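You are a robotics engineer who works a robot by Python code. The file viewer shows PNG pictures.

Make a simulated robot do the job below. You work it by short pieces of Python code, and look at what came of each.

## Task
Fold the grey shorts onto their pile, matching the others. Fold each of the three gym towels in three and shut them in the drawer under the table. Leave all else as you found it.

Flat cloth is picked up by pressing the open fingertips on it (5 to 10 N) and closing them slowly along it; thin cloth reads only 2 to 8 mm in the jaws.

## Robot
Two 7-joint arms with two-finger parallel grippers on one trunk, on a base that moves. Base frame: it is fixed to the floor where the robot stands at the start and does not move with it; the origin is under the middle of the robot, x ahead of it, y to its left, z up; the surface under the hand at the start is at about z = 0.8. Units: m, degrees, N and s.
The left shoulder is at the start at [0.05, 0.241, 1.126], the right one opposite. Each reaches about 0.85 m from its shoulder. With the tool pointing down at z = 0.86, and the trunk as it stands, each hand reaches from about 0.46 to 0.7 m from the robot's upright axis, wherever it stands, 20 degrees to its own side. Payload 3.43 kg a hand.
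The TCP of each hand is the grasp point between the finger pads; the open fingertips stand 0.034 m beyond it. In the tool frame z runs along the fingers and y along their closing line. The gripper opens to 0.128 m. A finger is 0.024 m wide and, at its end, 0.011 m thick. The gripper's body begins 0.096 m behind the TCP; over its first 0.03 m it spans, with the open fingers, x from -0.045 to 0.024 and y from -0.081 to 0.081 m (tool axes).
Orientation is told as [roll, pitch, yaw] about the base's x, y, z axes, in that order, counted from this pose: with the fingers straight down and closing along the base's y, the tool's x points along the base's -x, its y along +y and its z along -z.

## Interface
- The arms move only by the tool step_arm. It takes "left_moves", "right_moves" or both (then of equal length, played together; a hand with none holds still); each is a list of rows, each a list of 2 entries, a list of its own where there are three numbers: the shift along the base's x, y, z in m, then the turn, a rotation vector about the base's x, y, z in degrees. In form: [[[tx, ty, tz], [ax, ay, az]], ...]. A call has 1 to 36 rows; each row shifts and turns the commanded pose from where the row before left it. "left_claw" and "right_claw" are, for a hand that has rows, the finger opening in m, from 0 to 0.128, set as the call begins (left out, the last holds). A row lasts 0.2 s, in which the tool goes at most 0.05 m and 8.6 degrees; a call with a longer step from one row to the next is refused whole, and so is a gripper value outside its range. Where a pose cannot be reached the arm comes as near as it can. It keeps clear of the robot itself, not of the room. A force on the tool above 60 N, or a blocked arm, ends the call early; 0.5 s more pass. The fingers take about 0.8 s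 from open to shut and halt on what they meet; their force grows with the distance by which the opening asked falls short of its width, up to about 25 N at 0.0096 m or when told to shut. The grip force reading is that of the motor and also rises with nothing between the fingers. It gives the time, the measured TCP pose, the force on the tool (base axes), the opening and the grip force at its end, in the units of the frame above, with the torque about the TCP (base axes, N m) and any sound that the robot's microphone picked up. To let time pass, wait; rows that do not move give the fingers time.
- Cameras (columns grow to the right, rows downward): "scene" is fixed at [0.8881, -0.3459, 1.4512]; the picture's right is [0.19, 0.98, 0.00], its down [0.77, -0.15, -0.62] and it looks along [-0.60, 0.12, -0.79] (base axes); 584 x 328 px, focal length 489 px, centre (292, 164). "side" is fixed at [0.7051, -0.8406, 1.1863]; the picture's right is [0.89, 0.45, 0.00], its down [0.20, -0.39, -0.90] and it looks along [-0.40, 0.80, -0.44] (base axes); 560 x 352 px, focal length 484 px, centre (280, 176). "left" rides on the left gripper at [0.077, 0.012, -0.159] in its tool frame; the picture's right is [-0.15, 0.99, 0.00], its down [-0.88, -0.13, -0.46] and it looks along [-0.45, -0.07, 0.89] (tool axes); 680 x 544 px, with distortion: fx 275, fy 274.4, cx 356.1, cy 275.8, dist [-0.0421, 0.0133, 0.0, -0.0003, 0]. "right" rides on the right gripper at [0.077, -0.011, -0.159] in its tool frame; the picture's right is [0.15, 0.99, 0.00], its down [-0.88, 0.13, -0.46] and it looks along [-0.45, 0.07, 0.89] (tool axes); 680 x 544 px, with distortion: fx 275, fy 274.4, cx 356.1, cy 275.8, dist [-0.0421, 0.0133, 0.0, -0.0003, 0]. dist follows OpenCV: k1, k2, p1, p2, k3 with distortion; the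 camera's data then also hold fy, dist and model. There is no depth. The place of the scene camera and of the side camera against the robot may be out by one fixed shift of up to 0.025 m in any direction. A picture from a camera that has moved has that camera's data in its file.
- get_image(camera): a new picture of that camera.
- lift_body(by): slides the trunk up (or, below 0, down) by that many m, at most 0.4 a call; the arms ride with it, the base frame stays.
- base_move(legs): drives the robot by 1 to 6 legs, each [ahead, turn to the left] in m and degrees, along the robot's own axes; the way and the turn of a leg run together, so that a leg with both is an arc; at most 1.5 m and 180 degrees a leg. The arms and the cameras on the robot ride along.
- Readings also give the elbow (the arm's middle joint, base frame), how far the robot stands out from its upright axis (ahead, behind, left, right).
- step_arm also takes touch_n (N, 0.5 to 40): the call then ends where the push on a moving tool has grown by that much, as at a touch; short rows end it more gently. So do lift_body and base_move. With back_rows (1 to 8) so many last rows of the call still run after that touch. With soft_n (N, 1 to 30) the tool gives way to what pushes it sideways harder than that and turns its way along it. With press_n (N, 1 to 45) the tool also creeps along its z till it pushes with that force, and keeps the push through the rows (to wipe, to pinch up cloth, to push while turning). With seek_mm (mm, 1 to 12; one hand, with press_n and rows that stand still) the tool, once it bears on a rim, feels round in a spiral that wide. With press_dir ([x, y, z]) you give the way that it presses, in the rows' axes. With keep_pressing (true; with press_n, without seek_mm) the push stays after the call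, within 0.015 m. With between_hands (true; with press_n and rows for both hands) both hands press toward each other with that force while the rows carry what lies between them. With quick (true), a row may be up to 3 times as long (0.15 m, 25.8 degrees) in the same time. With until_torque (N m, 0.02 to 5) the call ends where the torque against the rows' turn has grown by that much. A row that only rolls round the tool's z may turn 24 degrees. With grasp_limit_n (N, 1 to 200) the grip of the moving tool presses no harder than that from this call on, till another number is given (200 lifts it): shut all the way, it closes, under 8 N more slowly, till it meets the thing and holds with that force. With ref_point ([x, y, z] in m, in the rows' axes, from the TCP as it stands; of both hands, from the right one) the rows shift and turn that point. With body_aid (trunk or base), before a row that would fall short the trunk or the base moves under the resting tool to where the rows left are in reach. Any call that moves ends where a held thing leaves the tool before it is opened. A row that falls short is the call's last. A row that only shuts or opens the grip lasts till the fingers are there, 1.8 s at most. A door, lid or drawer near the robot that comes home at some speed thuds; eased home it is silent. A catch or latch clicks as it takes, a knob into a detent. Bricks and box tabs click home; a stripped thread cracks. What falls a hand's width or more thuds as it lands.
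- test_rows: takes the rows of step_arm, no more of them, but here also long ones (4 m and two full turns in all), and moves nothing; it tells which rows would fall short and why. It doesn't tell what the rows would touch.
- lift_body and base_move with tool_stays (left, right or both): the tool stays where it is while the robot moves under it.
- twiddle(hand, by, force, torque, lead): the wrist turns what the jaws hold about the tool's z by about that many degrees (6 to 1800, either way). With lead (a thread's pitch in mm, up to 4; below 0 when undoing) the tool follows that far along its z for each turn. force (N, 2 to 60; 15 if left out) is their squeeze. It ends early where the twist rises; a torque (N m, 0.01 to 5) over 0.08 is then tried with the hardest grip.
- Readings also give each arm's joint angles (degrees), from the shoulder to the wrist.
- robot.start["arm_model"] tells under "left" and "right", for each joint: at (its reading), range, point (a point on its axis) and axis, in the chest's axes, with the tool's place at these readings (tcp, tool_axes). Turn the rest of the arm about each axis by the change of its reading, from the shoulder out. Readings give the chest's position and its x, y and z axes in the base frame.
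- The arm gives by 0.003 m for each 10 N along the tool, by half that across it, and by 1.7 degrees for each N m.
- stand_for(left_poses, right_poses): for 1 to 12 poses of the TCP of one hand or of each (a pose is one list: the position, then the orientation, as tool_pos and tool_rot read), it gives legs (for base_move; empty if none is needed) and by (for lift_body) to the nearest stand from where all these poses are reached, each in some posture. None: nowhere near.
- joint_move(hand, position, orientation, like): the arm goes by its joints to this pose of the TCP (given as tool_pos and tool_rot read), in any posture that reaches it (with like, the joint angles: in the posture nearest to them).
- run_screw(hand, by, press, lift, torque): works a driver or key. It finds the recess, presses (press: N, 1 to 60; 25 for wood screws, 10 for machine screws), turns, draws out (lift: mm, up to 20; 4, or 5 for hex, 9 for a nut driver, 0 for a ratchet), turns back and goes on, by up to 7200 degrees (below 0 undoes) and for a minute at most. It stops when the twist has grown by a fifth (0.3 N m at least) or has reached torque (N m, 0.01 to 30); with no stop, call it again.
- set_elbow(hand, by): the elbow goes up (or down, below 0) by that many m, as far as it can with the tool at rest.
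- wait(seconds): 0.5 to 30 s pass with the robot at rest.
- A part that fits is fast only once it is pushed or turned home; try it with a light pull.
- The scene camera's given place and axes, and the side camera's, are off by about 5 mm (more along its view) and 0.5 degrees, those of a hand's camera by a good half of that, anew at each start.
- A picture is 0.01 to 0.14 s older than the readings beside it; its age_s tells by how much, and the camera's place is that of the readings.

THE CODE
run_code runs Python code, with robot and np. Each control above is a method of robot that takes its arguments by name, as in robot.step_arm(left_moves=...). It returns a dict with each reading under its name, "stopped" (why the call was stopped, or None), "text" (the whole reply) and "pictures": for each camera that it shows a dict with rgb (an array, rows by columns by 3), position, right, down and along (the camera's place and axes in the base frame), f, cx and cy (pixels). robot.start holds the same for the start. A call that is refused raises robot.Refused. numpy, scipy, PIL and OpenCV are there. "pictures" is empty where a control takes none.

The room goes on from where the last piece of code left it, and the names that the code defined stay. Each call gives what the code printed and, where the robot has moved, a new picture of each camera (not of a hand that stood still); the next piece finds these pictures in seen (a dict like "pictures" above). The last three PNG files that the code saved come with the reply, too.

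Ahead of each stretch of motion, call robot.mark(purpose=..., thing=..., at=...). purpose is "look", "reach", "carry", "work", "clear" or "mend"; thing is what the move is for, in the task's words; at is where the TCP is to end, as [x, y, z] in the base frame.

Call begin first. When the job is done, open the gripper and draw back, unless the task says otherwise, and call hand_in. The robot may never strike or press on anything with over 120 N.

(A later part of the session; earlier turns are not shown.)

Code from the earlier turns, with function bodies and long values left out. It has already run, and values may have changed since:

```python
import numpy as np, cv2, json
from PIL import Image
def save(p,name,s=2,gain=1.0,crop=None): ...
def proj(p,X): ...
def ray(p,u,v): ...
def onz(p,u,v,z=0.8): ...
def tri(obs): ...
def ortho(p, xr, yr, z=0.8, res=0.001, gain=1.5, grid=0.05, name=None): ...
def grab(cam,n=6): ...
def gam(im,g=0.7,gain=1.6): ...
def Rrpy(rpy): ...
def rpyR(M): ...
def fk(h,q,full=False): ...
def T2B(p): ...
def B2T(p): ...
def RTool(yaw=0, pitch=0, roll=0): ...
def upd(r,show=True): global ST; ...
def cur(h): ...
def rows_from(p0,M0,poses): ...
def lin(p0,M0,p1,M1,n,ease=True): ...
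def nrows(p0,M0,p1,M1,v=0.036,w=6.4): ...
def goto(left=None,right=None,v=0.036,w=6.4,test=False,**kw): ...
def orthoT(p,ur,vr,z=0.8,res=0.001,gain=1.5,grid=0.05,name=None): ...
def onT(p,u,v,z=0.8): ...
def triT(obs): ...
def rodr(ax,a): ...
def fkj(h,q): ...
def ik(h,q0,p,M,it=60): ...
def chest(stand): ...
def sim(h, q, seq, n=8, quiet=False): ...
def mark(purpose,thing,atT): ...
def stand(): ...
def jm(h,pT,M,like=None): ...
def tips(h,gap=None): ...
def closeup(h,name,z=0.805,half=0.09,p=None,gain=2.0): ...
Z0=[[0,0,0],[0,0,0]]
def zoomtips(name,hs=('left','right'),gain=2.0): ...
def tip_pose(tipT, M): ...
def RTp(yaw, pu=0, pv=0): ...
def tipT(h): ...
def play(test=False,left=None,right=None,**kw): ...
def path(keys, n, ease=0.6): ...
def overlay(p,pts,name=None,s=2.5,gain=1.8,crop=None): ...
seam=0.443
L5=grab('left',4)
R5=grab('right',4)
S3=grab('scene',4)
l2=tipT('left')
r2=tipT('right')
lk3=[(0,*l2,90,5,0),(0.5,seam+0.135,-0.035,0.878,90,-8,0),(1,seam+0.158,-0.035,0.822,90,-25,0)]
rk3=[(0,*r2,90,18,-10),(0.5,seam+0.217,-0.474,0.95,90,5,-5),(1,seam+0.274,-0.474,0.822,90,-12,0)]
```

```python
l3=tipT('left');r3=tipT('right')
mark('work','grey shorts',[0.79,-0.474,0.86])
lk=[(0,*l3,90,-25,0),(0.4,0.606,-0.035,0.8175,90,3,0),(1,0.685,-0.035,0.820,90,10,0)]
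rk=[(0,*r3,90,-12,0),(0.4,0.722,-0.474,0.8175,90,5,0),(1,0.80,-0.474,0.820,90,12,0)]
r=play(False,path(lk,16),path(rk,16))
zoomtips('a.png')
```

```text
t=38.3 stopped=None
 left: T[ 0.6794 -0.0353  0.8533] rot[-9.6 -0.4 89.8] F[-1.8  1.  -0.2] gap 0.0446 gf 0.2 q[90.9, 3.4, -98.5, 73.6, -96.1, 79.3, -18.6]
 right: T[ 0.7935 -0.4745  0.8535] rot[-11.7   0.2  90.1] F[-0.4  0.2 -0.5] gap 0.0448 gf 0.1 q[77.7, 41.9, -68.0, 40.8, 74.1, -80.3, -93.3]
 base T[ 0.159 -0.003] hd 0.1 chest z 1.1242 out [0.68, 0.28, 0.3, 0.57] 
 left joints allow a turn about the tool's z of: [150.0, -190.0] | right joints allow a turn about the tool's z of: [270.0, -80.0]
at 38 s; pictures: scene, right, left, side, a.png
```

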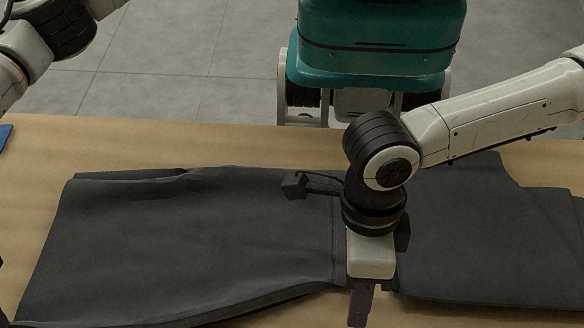

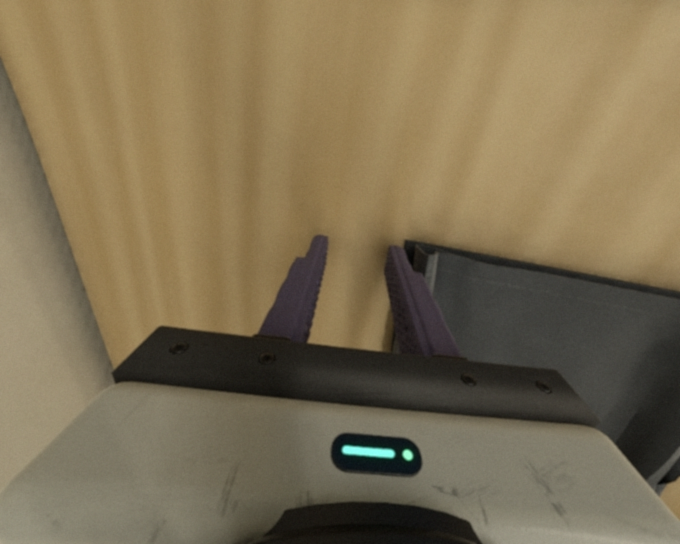

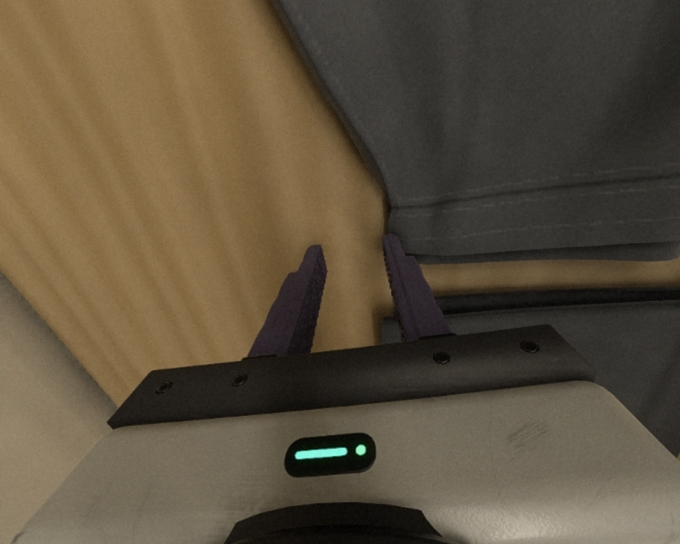

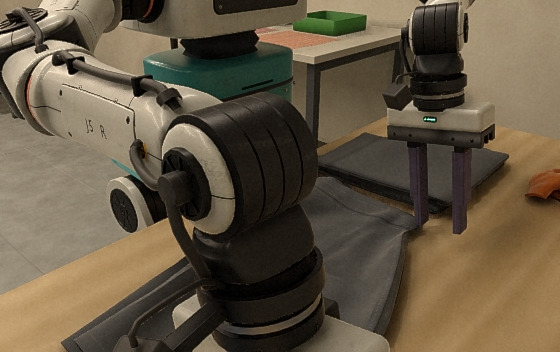

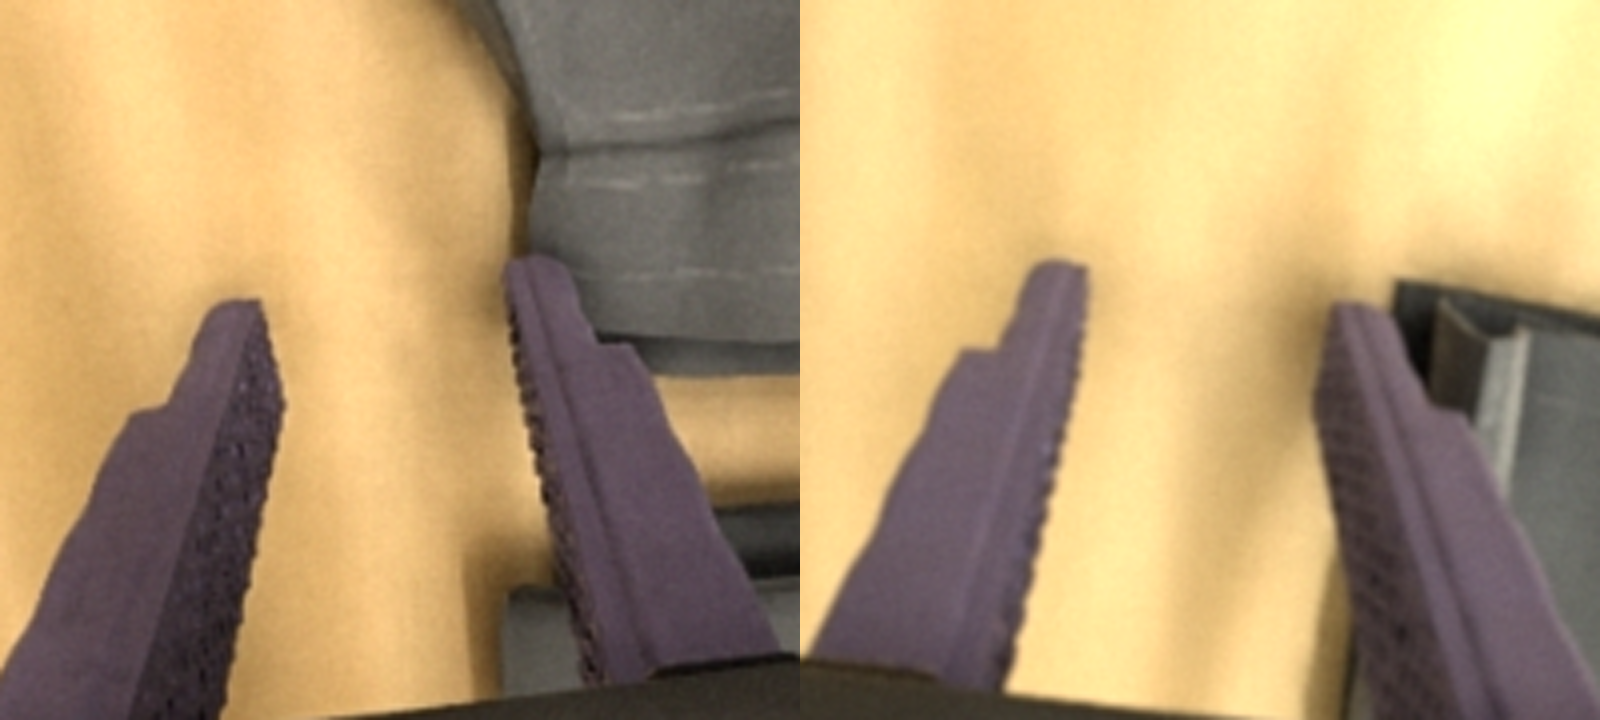

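```python
l4=tipT('left');r4=tipT('right')
mark('reach','grey shorts',[0.485,-0.295,0.96])
lk=[(0,*l4,90,10,0),(0.3,0.688,-0.045,0.875,70,8,0),(1,0.695,-0.12,0.97,0,5,0)]
rk=[(0,*r4,90,12,0),(0.25,0.78,-0.465,0.875,72,10,0),(1,0.485,-0.31,0.95,0,0,0)]
play(True,path(lk,17,0.3),path(rk,17,0.3))
r=play(False,path(lk,17,0.3),path(rk,17,0.3),left_claw=0.06,right_claw=0.06)
```

```text
left hand would fall short: row 17 (row 17: the arm would meet the robot's body; short by 0.008 m and 5.0 degrees; the last pose is in reach with the trunk moved by 0.1 m; with body_aid the robot looks for a place from which the rows are in reach)
t=42.2 stopped=None
 left: T[ 0.6915 -0.1121  0.9987] rot[-0.8 -4.9  5.7] F[-1.3  0.1  0.3] gap 0.0597 gf 0.1 q[102.6, -17.3, -88.3, 38.5, -84.9, 95.1, -118.0]
 right: T[ 0.4843 -0.3099  0.9829] rot[-0.5 -0.2 -0. ] F[1.4 0.6 0.8] gap 0.0599 gf 0.0 q[82.7, 73.3, -60.9, 129.2, 102.3, -108.6, 57.3]
 base T[ 0.159 -0.003] hd 0.1 chest z 1.1246 out [0.57, 0.28, 0.3, 0.6] 
 left hand out of reach, approached as far as the arm can: row 17 (row 17: the arm would meet the robot's body; short by 0.008 m and 5.0 degrees) | left joints allow a turn about the tool's z of: [50.0, -110.0] | right joints allow a turn about the tool's z of: [110.0, -230.0]
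at 42 s; pictures: scene, right, left, side
```

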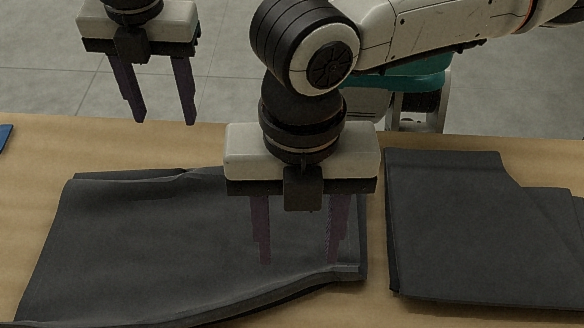

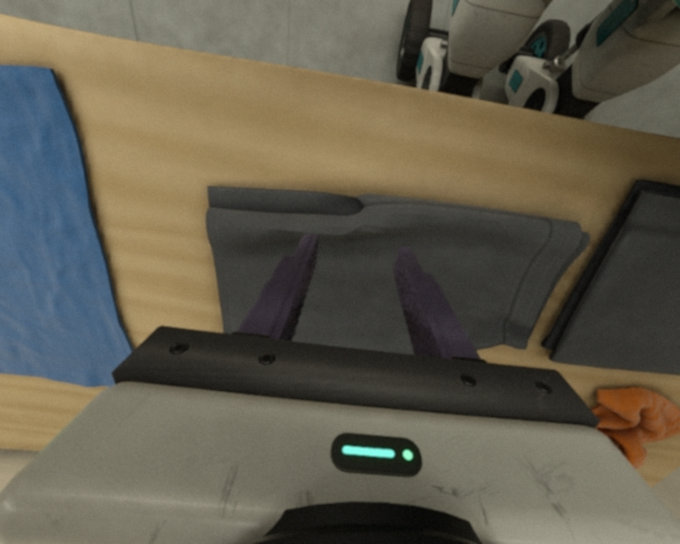

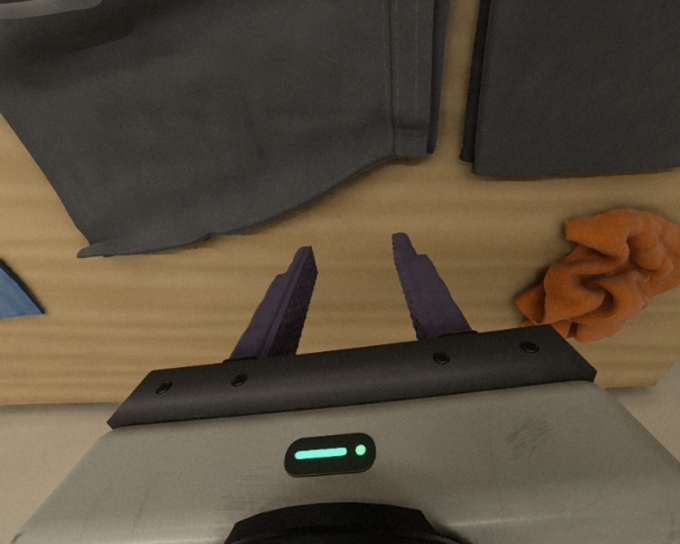

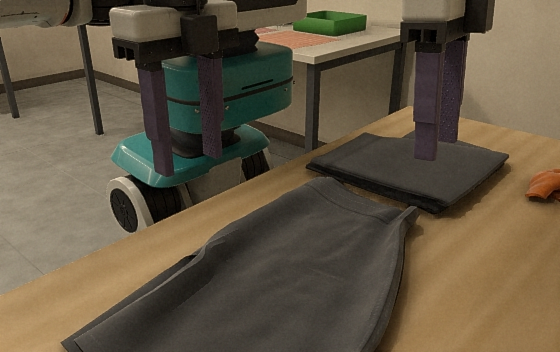

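```python
L6=grab('left',4);R6=grab('right',4);S4=grab('scene',6);D4=grab('side',6)
orthoT(S4,(0.35,0.8),(-0.55,0.05),z=0.808,res=0.0005,name='a.png',gain=2.0)
orthoT(L6,(0.45,0.85),(-0.55,0.05),z=0.808,res=0.0005,name='b.png',gain=2.0)
save(D4,'c.png',3.3,1.7,crop=(40,150,460,352))
```

```text
at 42 s; pictures: a.png, b.png, c.png
```

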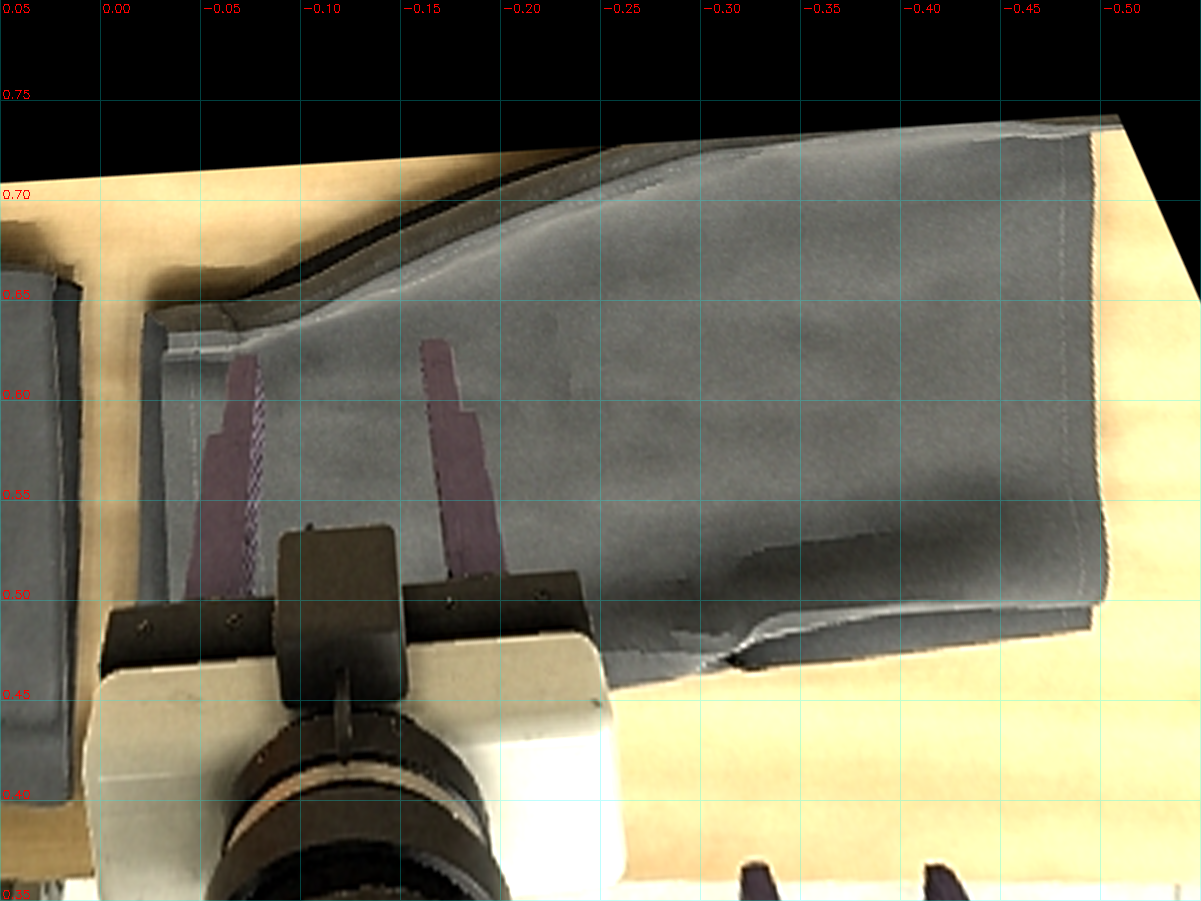

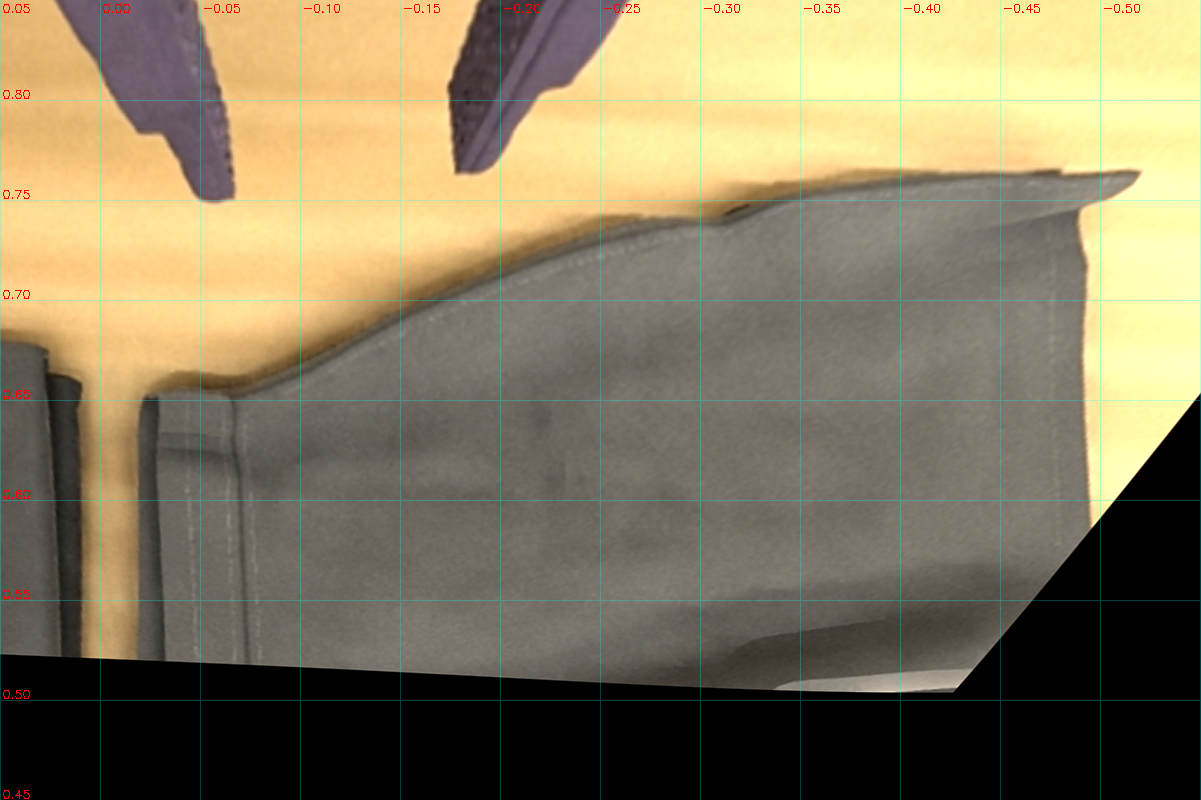

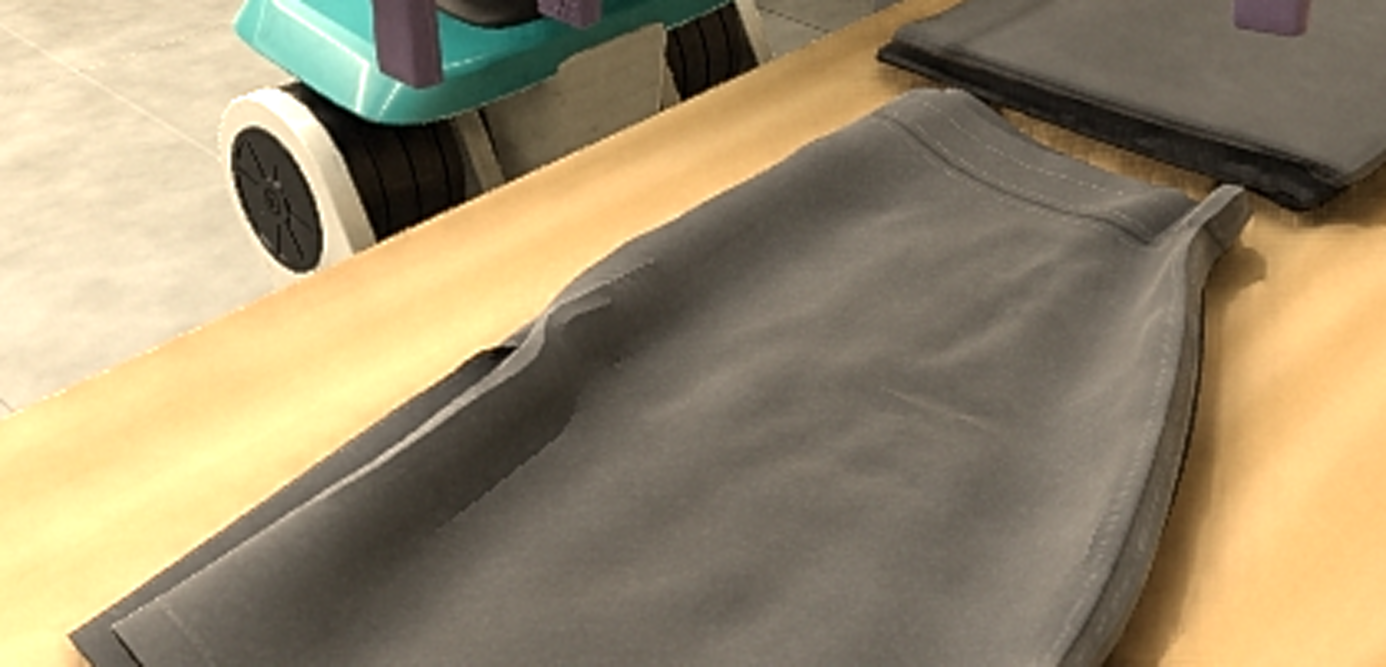

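```python
mark('reach','grey shorts',[0.70,-0.293,0.87])
r=upd(robot.base_move(legs=[[0,-38]],tool_stays='both'))
tl=([0.70,-0.293,0.875],RTool(0)); tr=([0.487,-0.293,0.875],RTool(0))
goto(tl,tr,test=True)
```

```text
t=48.3 stopped=None
 left: T[ 0.6908 -0.1124  0.999 ] rot[-0.9 -4.8  5.9] F[-2.   2.  -0.9] gap 0.0597 gf 0.0 q[104.4, 46.2, -89.5, 96.9, -83.6, 99.1, -85.1]
 right: T[ 0.4845 -0.31    0.9829] rot[-0.3 -0.2  0.1] F[-0.1 -0.3  0.1] gap 0.0599 gf 0.0 q[89.2, 16.4, -71.6, 91.7, 89.4, -108.2, 36.8]
 base T[0.159 0.001] hd -38.0 chest z 1.1232 out [0.54, 0.28, 0.51, 0.38] 
 
every row is in reach
at 48 s; pictures: scene, side
```

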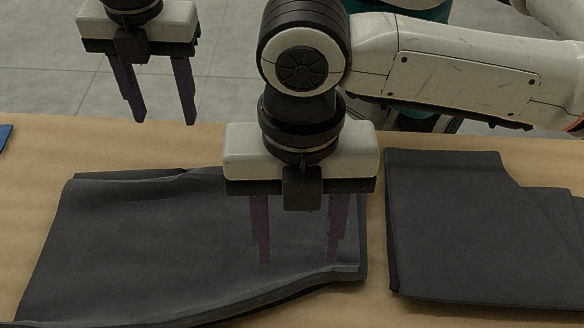

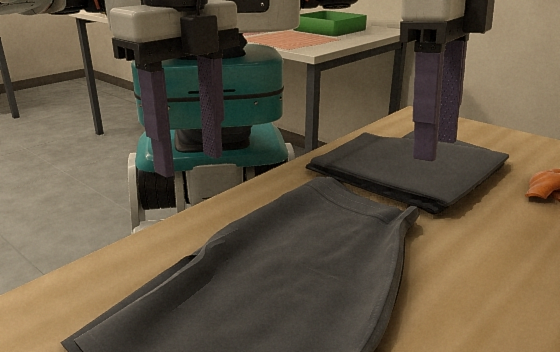

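```python
tl=([0.70,-0.294,0.872],RTool(0)); tr=([0.487,-0.294,0.872],RTool(0))
r=goto(tl,tr,v=0.025)
Image.fromarray(np.hstack([closeup('left',None,z=0.81)[:800,:800],closeup('right',None,z=0.81)[:800,:800]])).save('a.png')
```

```text
t=50.7 stopped=None
 left: T[ 0.6997 -0.2933  0.872 ] rot[ 0.1 -0.2 -0. ] F[-1.1  0.9  0.9] gap 0.0597 gf 0.1 q[90.0, 10.2, -93.6, 48.9, -87.9, 87.3, -103.2]
 right: T[ 0.4874 -0.2938  0.8718] rot[ 0.2 -0.1  0.2] F[ 0.7 -0.7  1. ] gap 0.0599 gf 0.1 q[83.7, 17.2, -85.1, 94.2, 84.3, -93.3, 38.4]
 base T[0.159 0.001] hd -38.0 chest z 1.1228 out [0.66, 0.28, 0.34, 0.37] 
 left joints allow a turn about the tool's z of: [60.0, -270.0] | right joints allow a turn about the tool's z of: [140.0, -210.0]
at 51 s; pictures: scene, right, left, side, a.png
```

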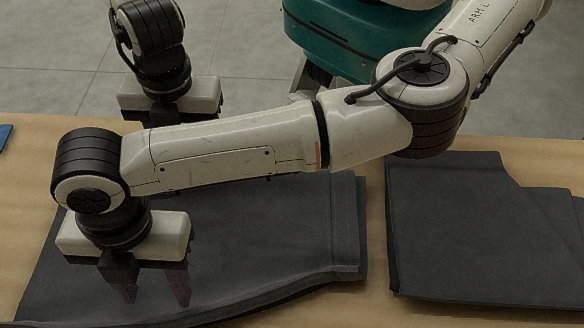

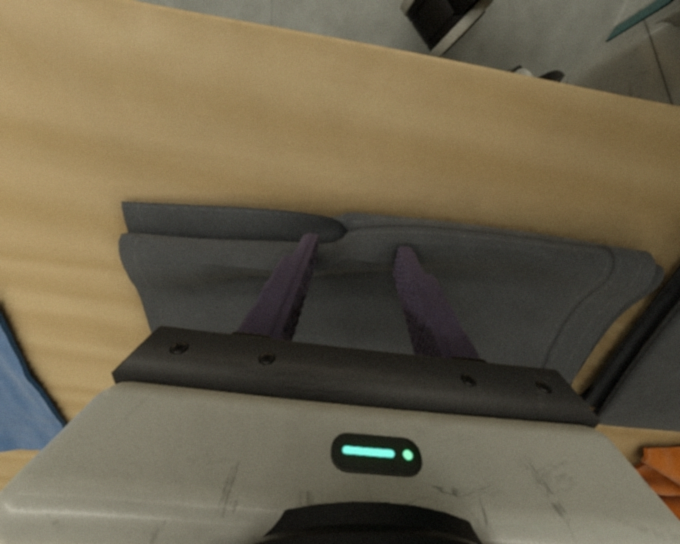

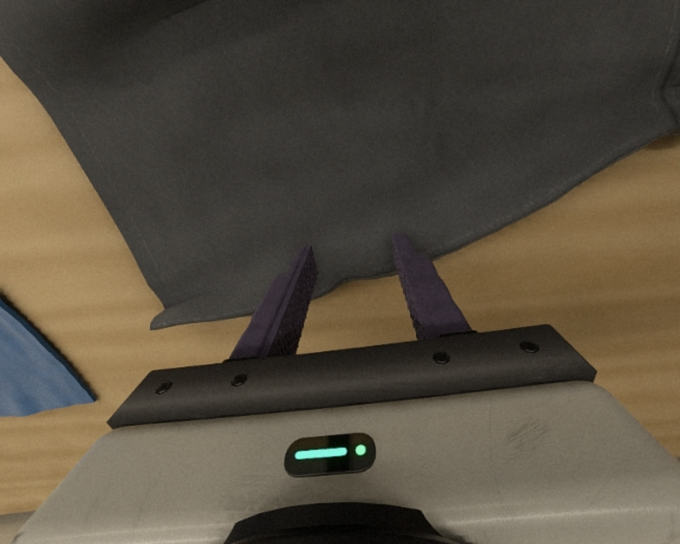

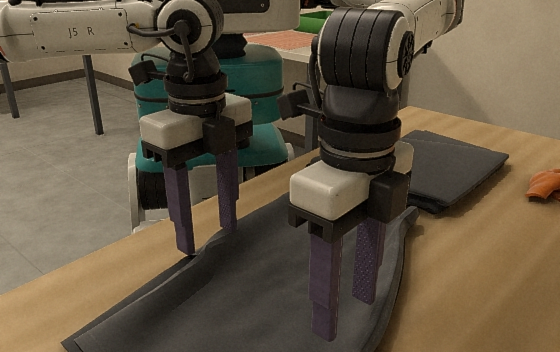

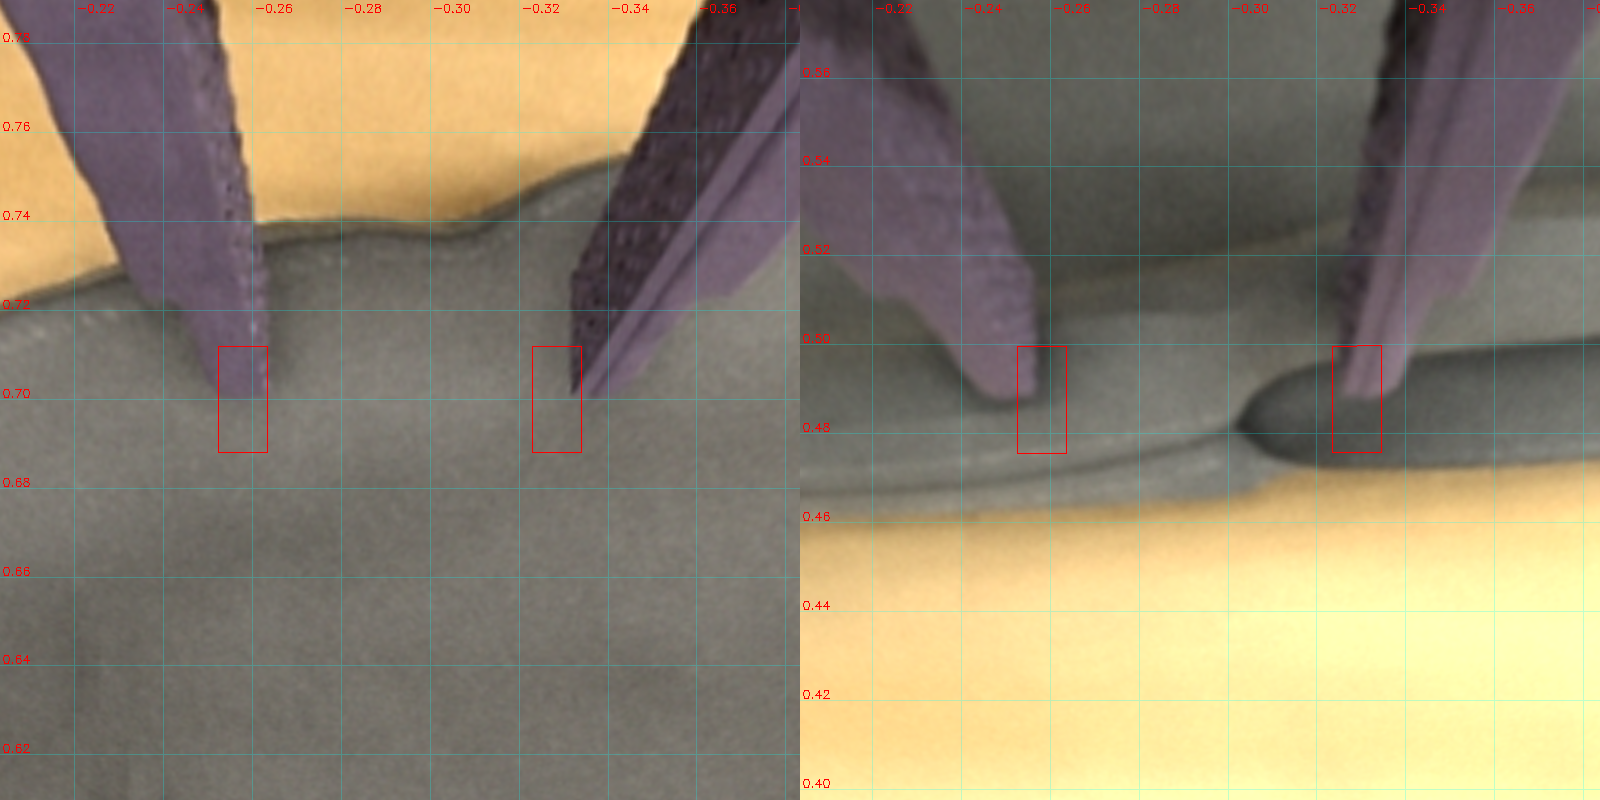

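```python
goto(([0.705,-0.294,0.848],RTool(0)),([0.506,-0.294,0.862],RTool(0)),v=0.012)
goto(None,([0.506,-0.294,0.848],RTool(0)),v=0.012)
r=upd(robot.step_arm(left_moves=[Z0]*6,right_moves=[Z0]*6,press_n=8))
r=upd(robot.step_arm(left_moves=[Z0]*6,right_moves=[Z0]*6,press_n=8,left_claw=0,right_claw=0,grasp_limit_n=7.9))
zoomtips('a.png')
```

```text
t=51.7 stopped=None
 left: T[ 0.7056 -0.2942  0.8473] rot[0.  0.2 0.1] F[-0.8  3.3 -0.5] gap 0.0597 gf 0.1 q[87.6, 9.1, -94.1, 45.4, -88.4, 85.2, -105.5]
 right: T[ 0.5057 -0.2942  0.8622] rot[-0.3  0.   0.2] F[-0.1 -0.   0.7] gap 0.0599 gf 0.2 q[83.2, 14.1, -85.8, 89.0, 83.1, -92.5, 36.3]
 base T[0.159 0.001] hd -38.0 chest z 1.1228 out [0.67, 0.28, 0.34, 0.35] 
 left joints allow a turn about the tool's z of: [60.0, -270.0] | right joints allow a turn about the tool's z of: [140.0, -200.0]
t=52.5 stopped=None
 left: T[ 0.7052 -0.2945  0.8481] rot[0.  0.2 0.1] F[-0.6  3.2 -0.4] gap 0.0597 gf 0.0 q[87.6, 9.1, -94.0, 45.5, -88.4, 85.2, -105.4]
 right: T[ 0.5059 -0.2941  0.8493] rot[ 0.1 -0.1 -0.4] F[-0.2 -0.1  4.4] gap 0.0599 gf 0.1 q[81.8, 14.3, -86.4, 88.7, 82.0, -91.2, 36.4]
 base T[0.159 0.001] hd -38.0 chest z 1.1229 out [0.67, 0.28, 0.34, 0.36] 
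 right joints allow a turn about the tool's z of: [140.0, -200.0]
t=54.1 stopped=None
 left: T[ 0.7049 -0.2943  0.8388] rot[-0.1  0.1  0.1] F[-0.4  2.9  8.4] gap 0.0597 gf 0.1 q[86.7, 8.9, -94.3, 45.0, -88.8, 84.2, -105.6]
 right: T[ 0.5064 -0.2934  0.8477] rot[-0.1 -0.3 -0.3] F[-0.1  0.3  8.6] gap 0.0597 gf 0.0 q[81.6, 14.1, -86.5, 88.6, 81.6, -91.0, 36.4]
 base T[0.159 0.001] hd -38.0 chest z 1.1229 out [0.67, 0.28, 0.33, 0.35] 
 left joints allow a turn about the tool's z of: [60.0, -270.0] | right joints allow a turn about the tool's z of: [140.0, -200.0]
t=60.2 stopped=None
 left: T[ 0.7045 -0.2942  0.8388] rot[-0.3 -0.2  0.1] F[0.  3.1 7.3] gap 0.015 gf 6.6 q[86.7, 9.4, -94.3, 46.1, -89.0, 83.9, -105.0]
 right: T[ 0.5057 -0.2946  0.8388] rot[ 0.1  0.  -0.5] F[ 0.3 -2.1  8.3] gap 0.0032 gf 8.2 q[80.6, 14.2, -86.7, 88.2, 81.0, -90.6, 36.1]
 base T[0.159 0.001] hd -38.0 chest z 1.1228 out [0.67, 0.28, 0.34, 0.36] 
 left joints allow a turn about the tool's z of: [60.0, -270.0] | right joints allow a turn about the tool's z of: [140.0, -200.0]
at 60 s; pictures: scene, right, left, side, a.png
```

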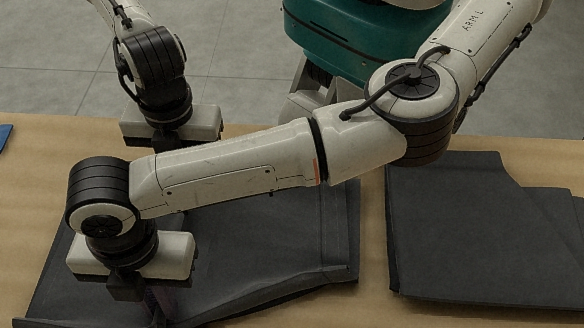

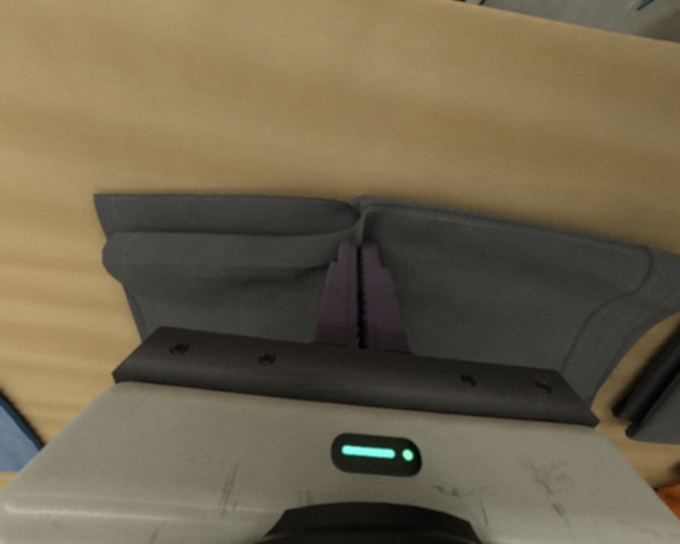

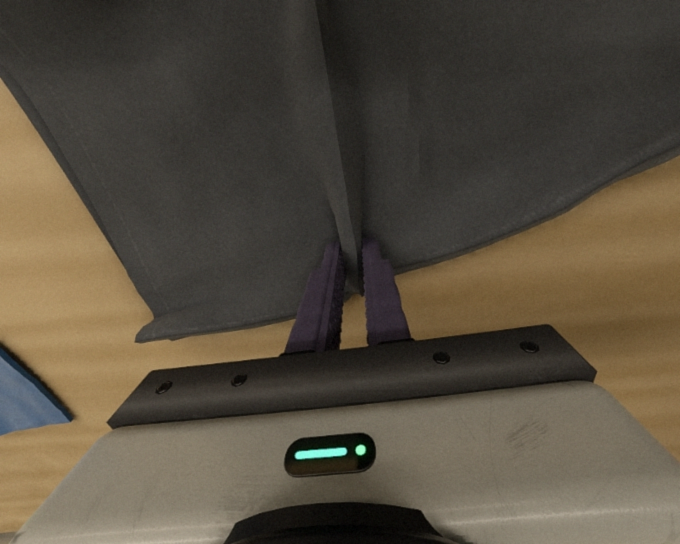

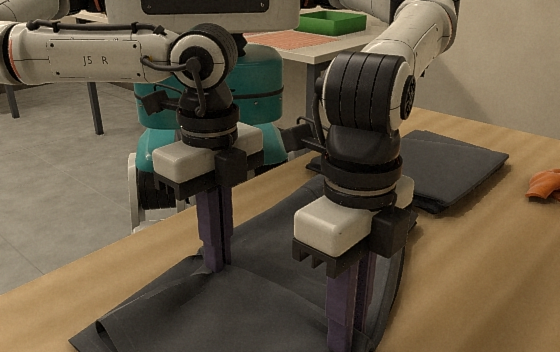

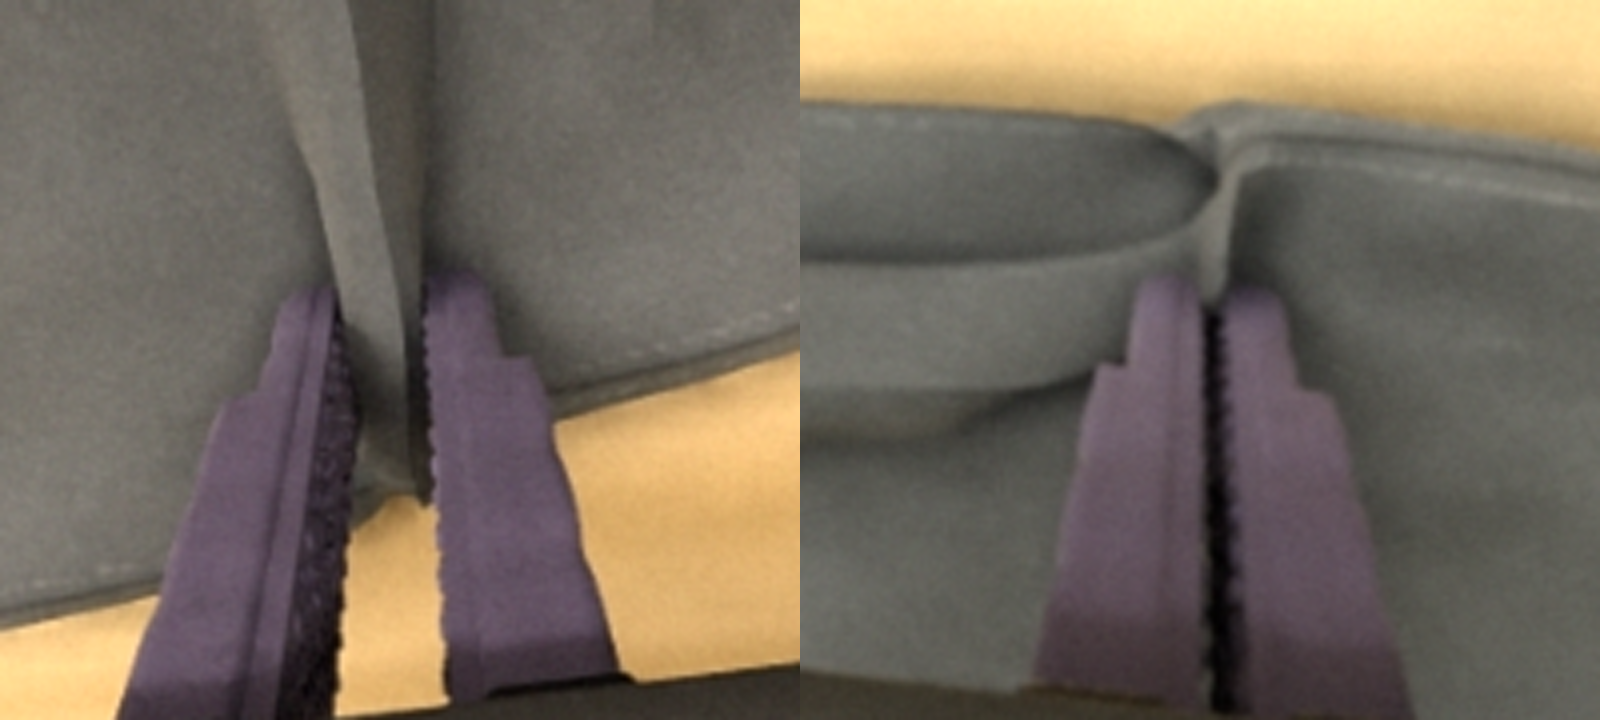

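```python
L7=grab('left',4);R7=grab('right',8);S5=grab('scene',6);D5=grab('side',8)
save(D5,'a.png',5,1.8,crop=(55,200,330,352))
save(R7,'b.png',2.5,2.2,crop=(60,150,680,380))
save(S5,'c.png',4,2.2,crop=(0,150,380,328))
```

```text
at 60 s; pictures: a.png, b.png, c.png
```

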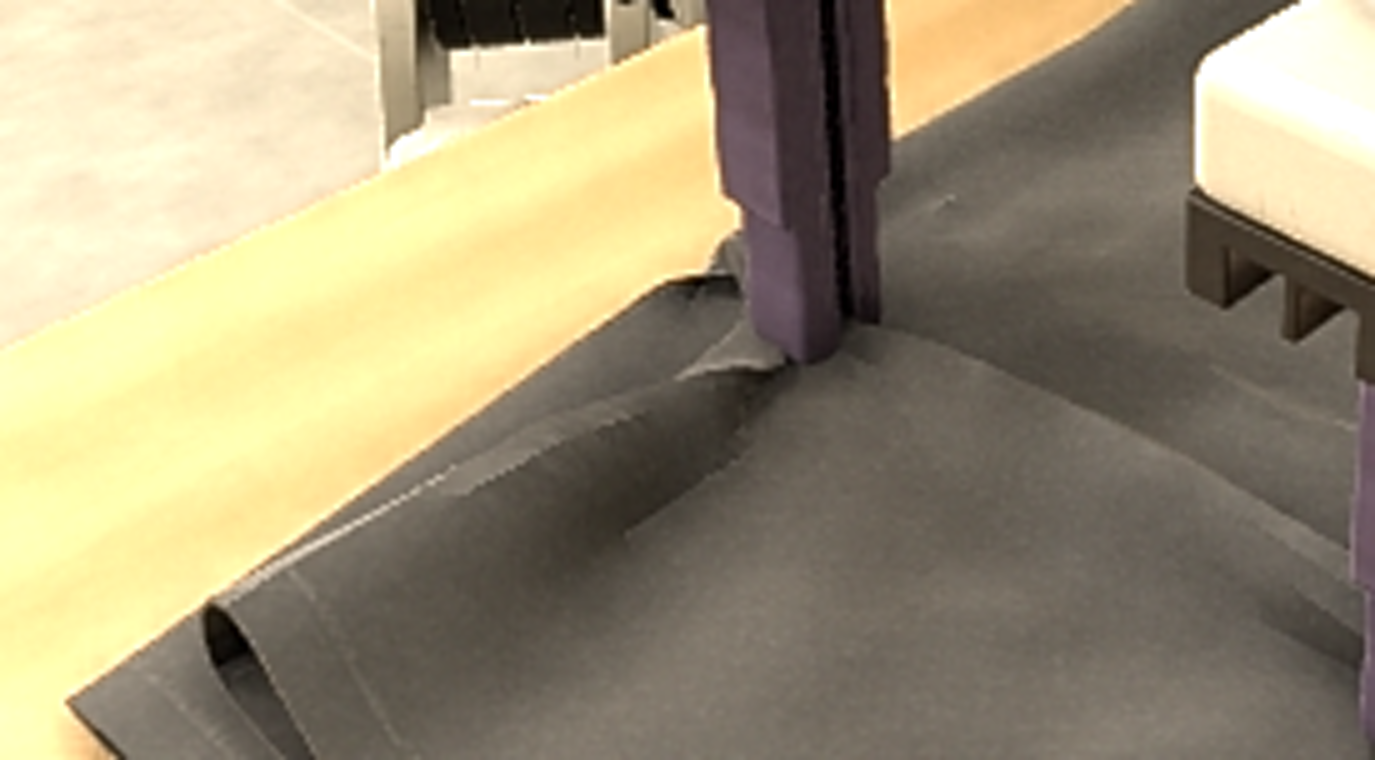

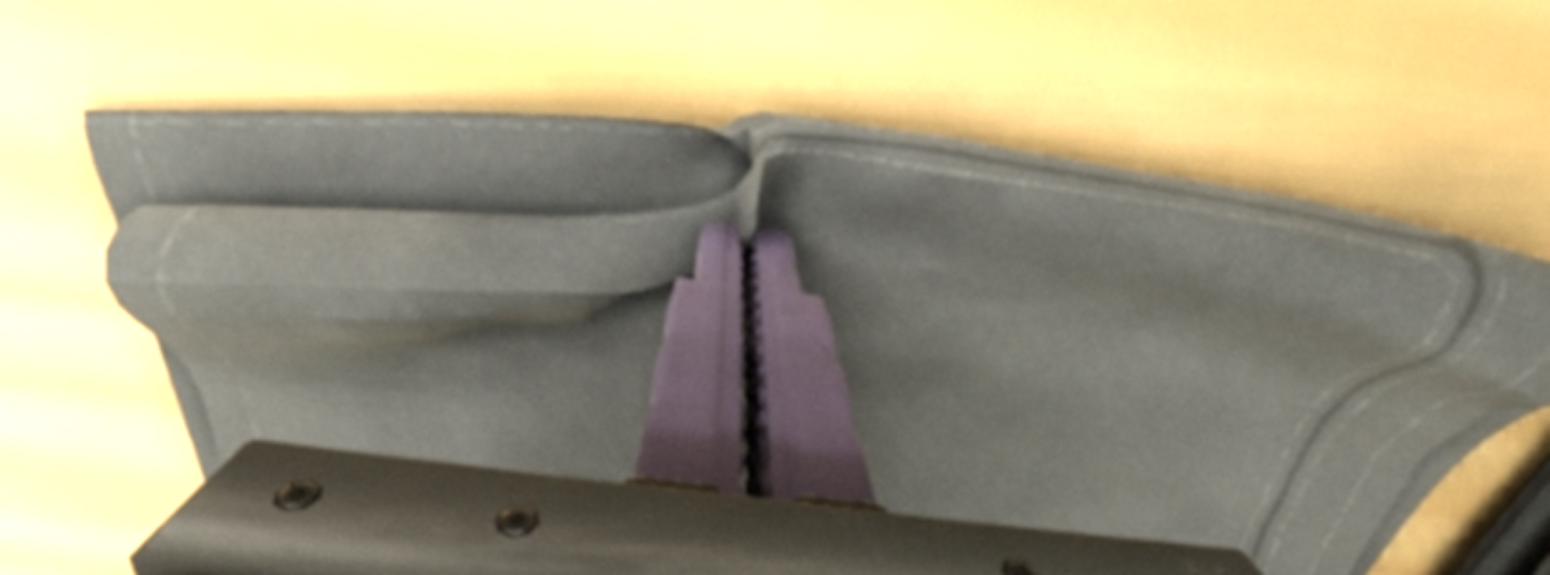

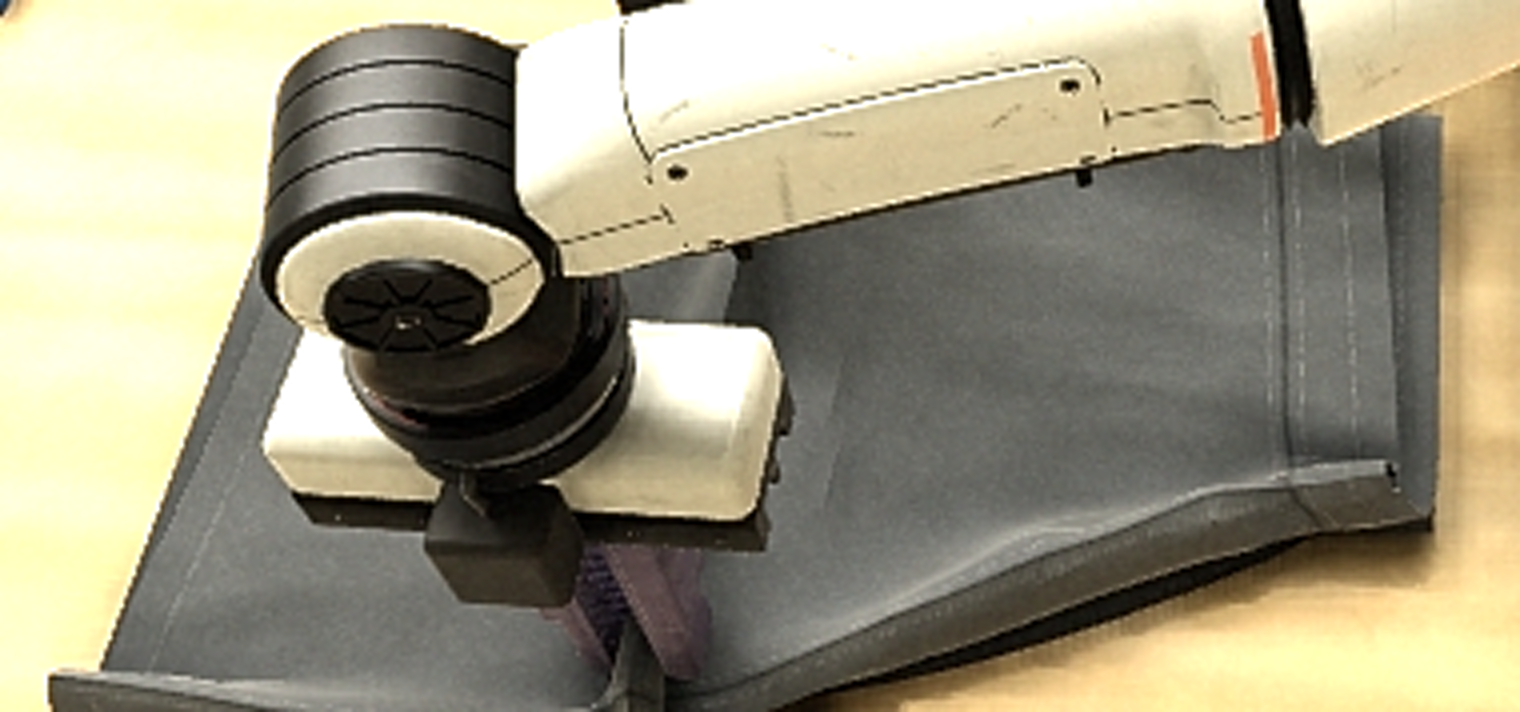

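```python
mark('mend','grey shorts',[0.555,-0.294,0.839])
r5=tipT('right')
rk=[(0,*r5,0,0,0),(0.25,r5[0],r5[1],0.812,0,0,0),(0.5,0.515,-0.294,0.832,0,0,0),(0.75,0.548,-0.294,0.83,0,0,0),(1,0.555,-0.294,0.813,0,0,0)]
r=play(False,None,path(rk,10,0.2),right_claw=0.06)
r=upd(robot.step_arm(right_moves=[Z0]*7,press_n=9))
zoomtips('a.png')
```

```text
t=62.6 stopped=None
 left: T[ 0.7046 -0.2943  0.8387] rot[-0.3 -0.1  0.1] F[-0.3  3.5  7.7] gap 0.015 gf 6.6 q[86.7, 9.3, -94.3, 46.1, -89.0, 84.0, -105.0]
 right: T[ 0.5549 -0.2931  0.8443] rot[-0.1  0.   0.5] F[ 0.1 -1.4  0.9] gap 0.0602 gf 0.1 q[81.6, 5.7, -85.7, 73.2, 81.0, -90.9, 28.5]
 base T[0.159 0.001] hd -38.0 chest z 1.1228 out [0.67, 0.28, 0.34, 0.31] 
 right joints allow a turn about the tool's z of: [140.0, -200.0]
t=64.1 stopped=None
 left: T[ 0.7045 -0.2941  0.8388] rot[-0.3 -0.2  0.1] F[-0.   3.2  7.4] gap 0.015 gf 6.4 q[86.7, 9.3, -94.3, 46.1, -89.0, 83.9, -105.0]
 right: T[ 0.5545 -0.293   0.8386] rot[-0.1 -0.1  0.5] F[ 1.2 -1.7  8.3] gap 0.0602 gf 0.2 q[80.9, 5.8, -85.9, 73.2, 80.4, -90.3, 28.5]
 base T[0.159 0.001] hd -38.0 chest z 1.1229 out [0.67, 0.28, 0.34, 0.31] 
 right joints allow a turn about the tool's z of: [160.0, -200.0]
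at 64 s; pictures: scene, right, side, a.png
```

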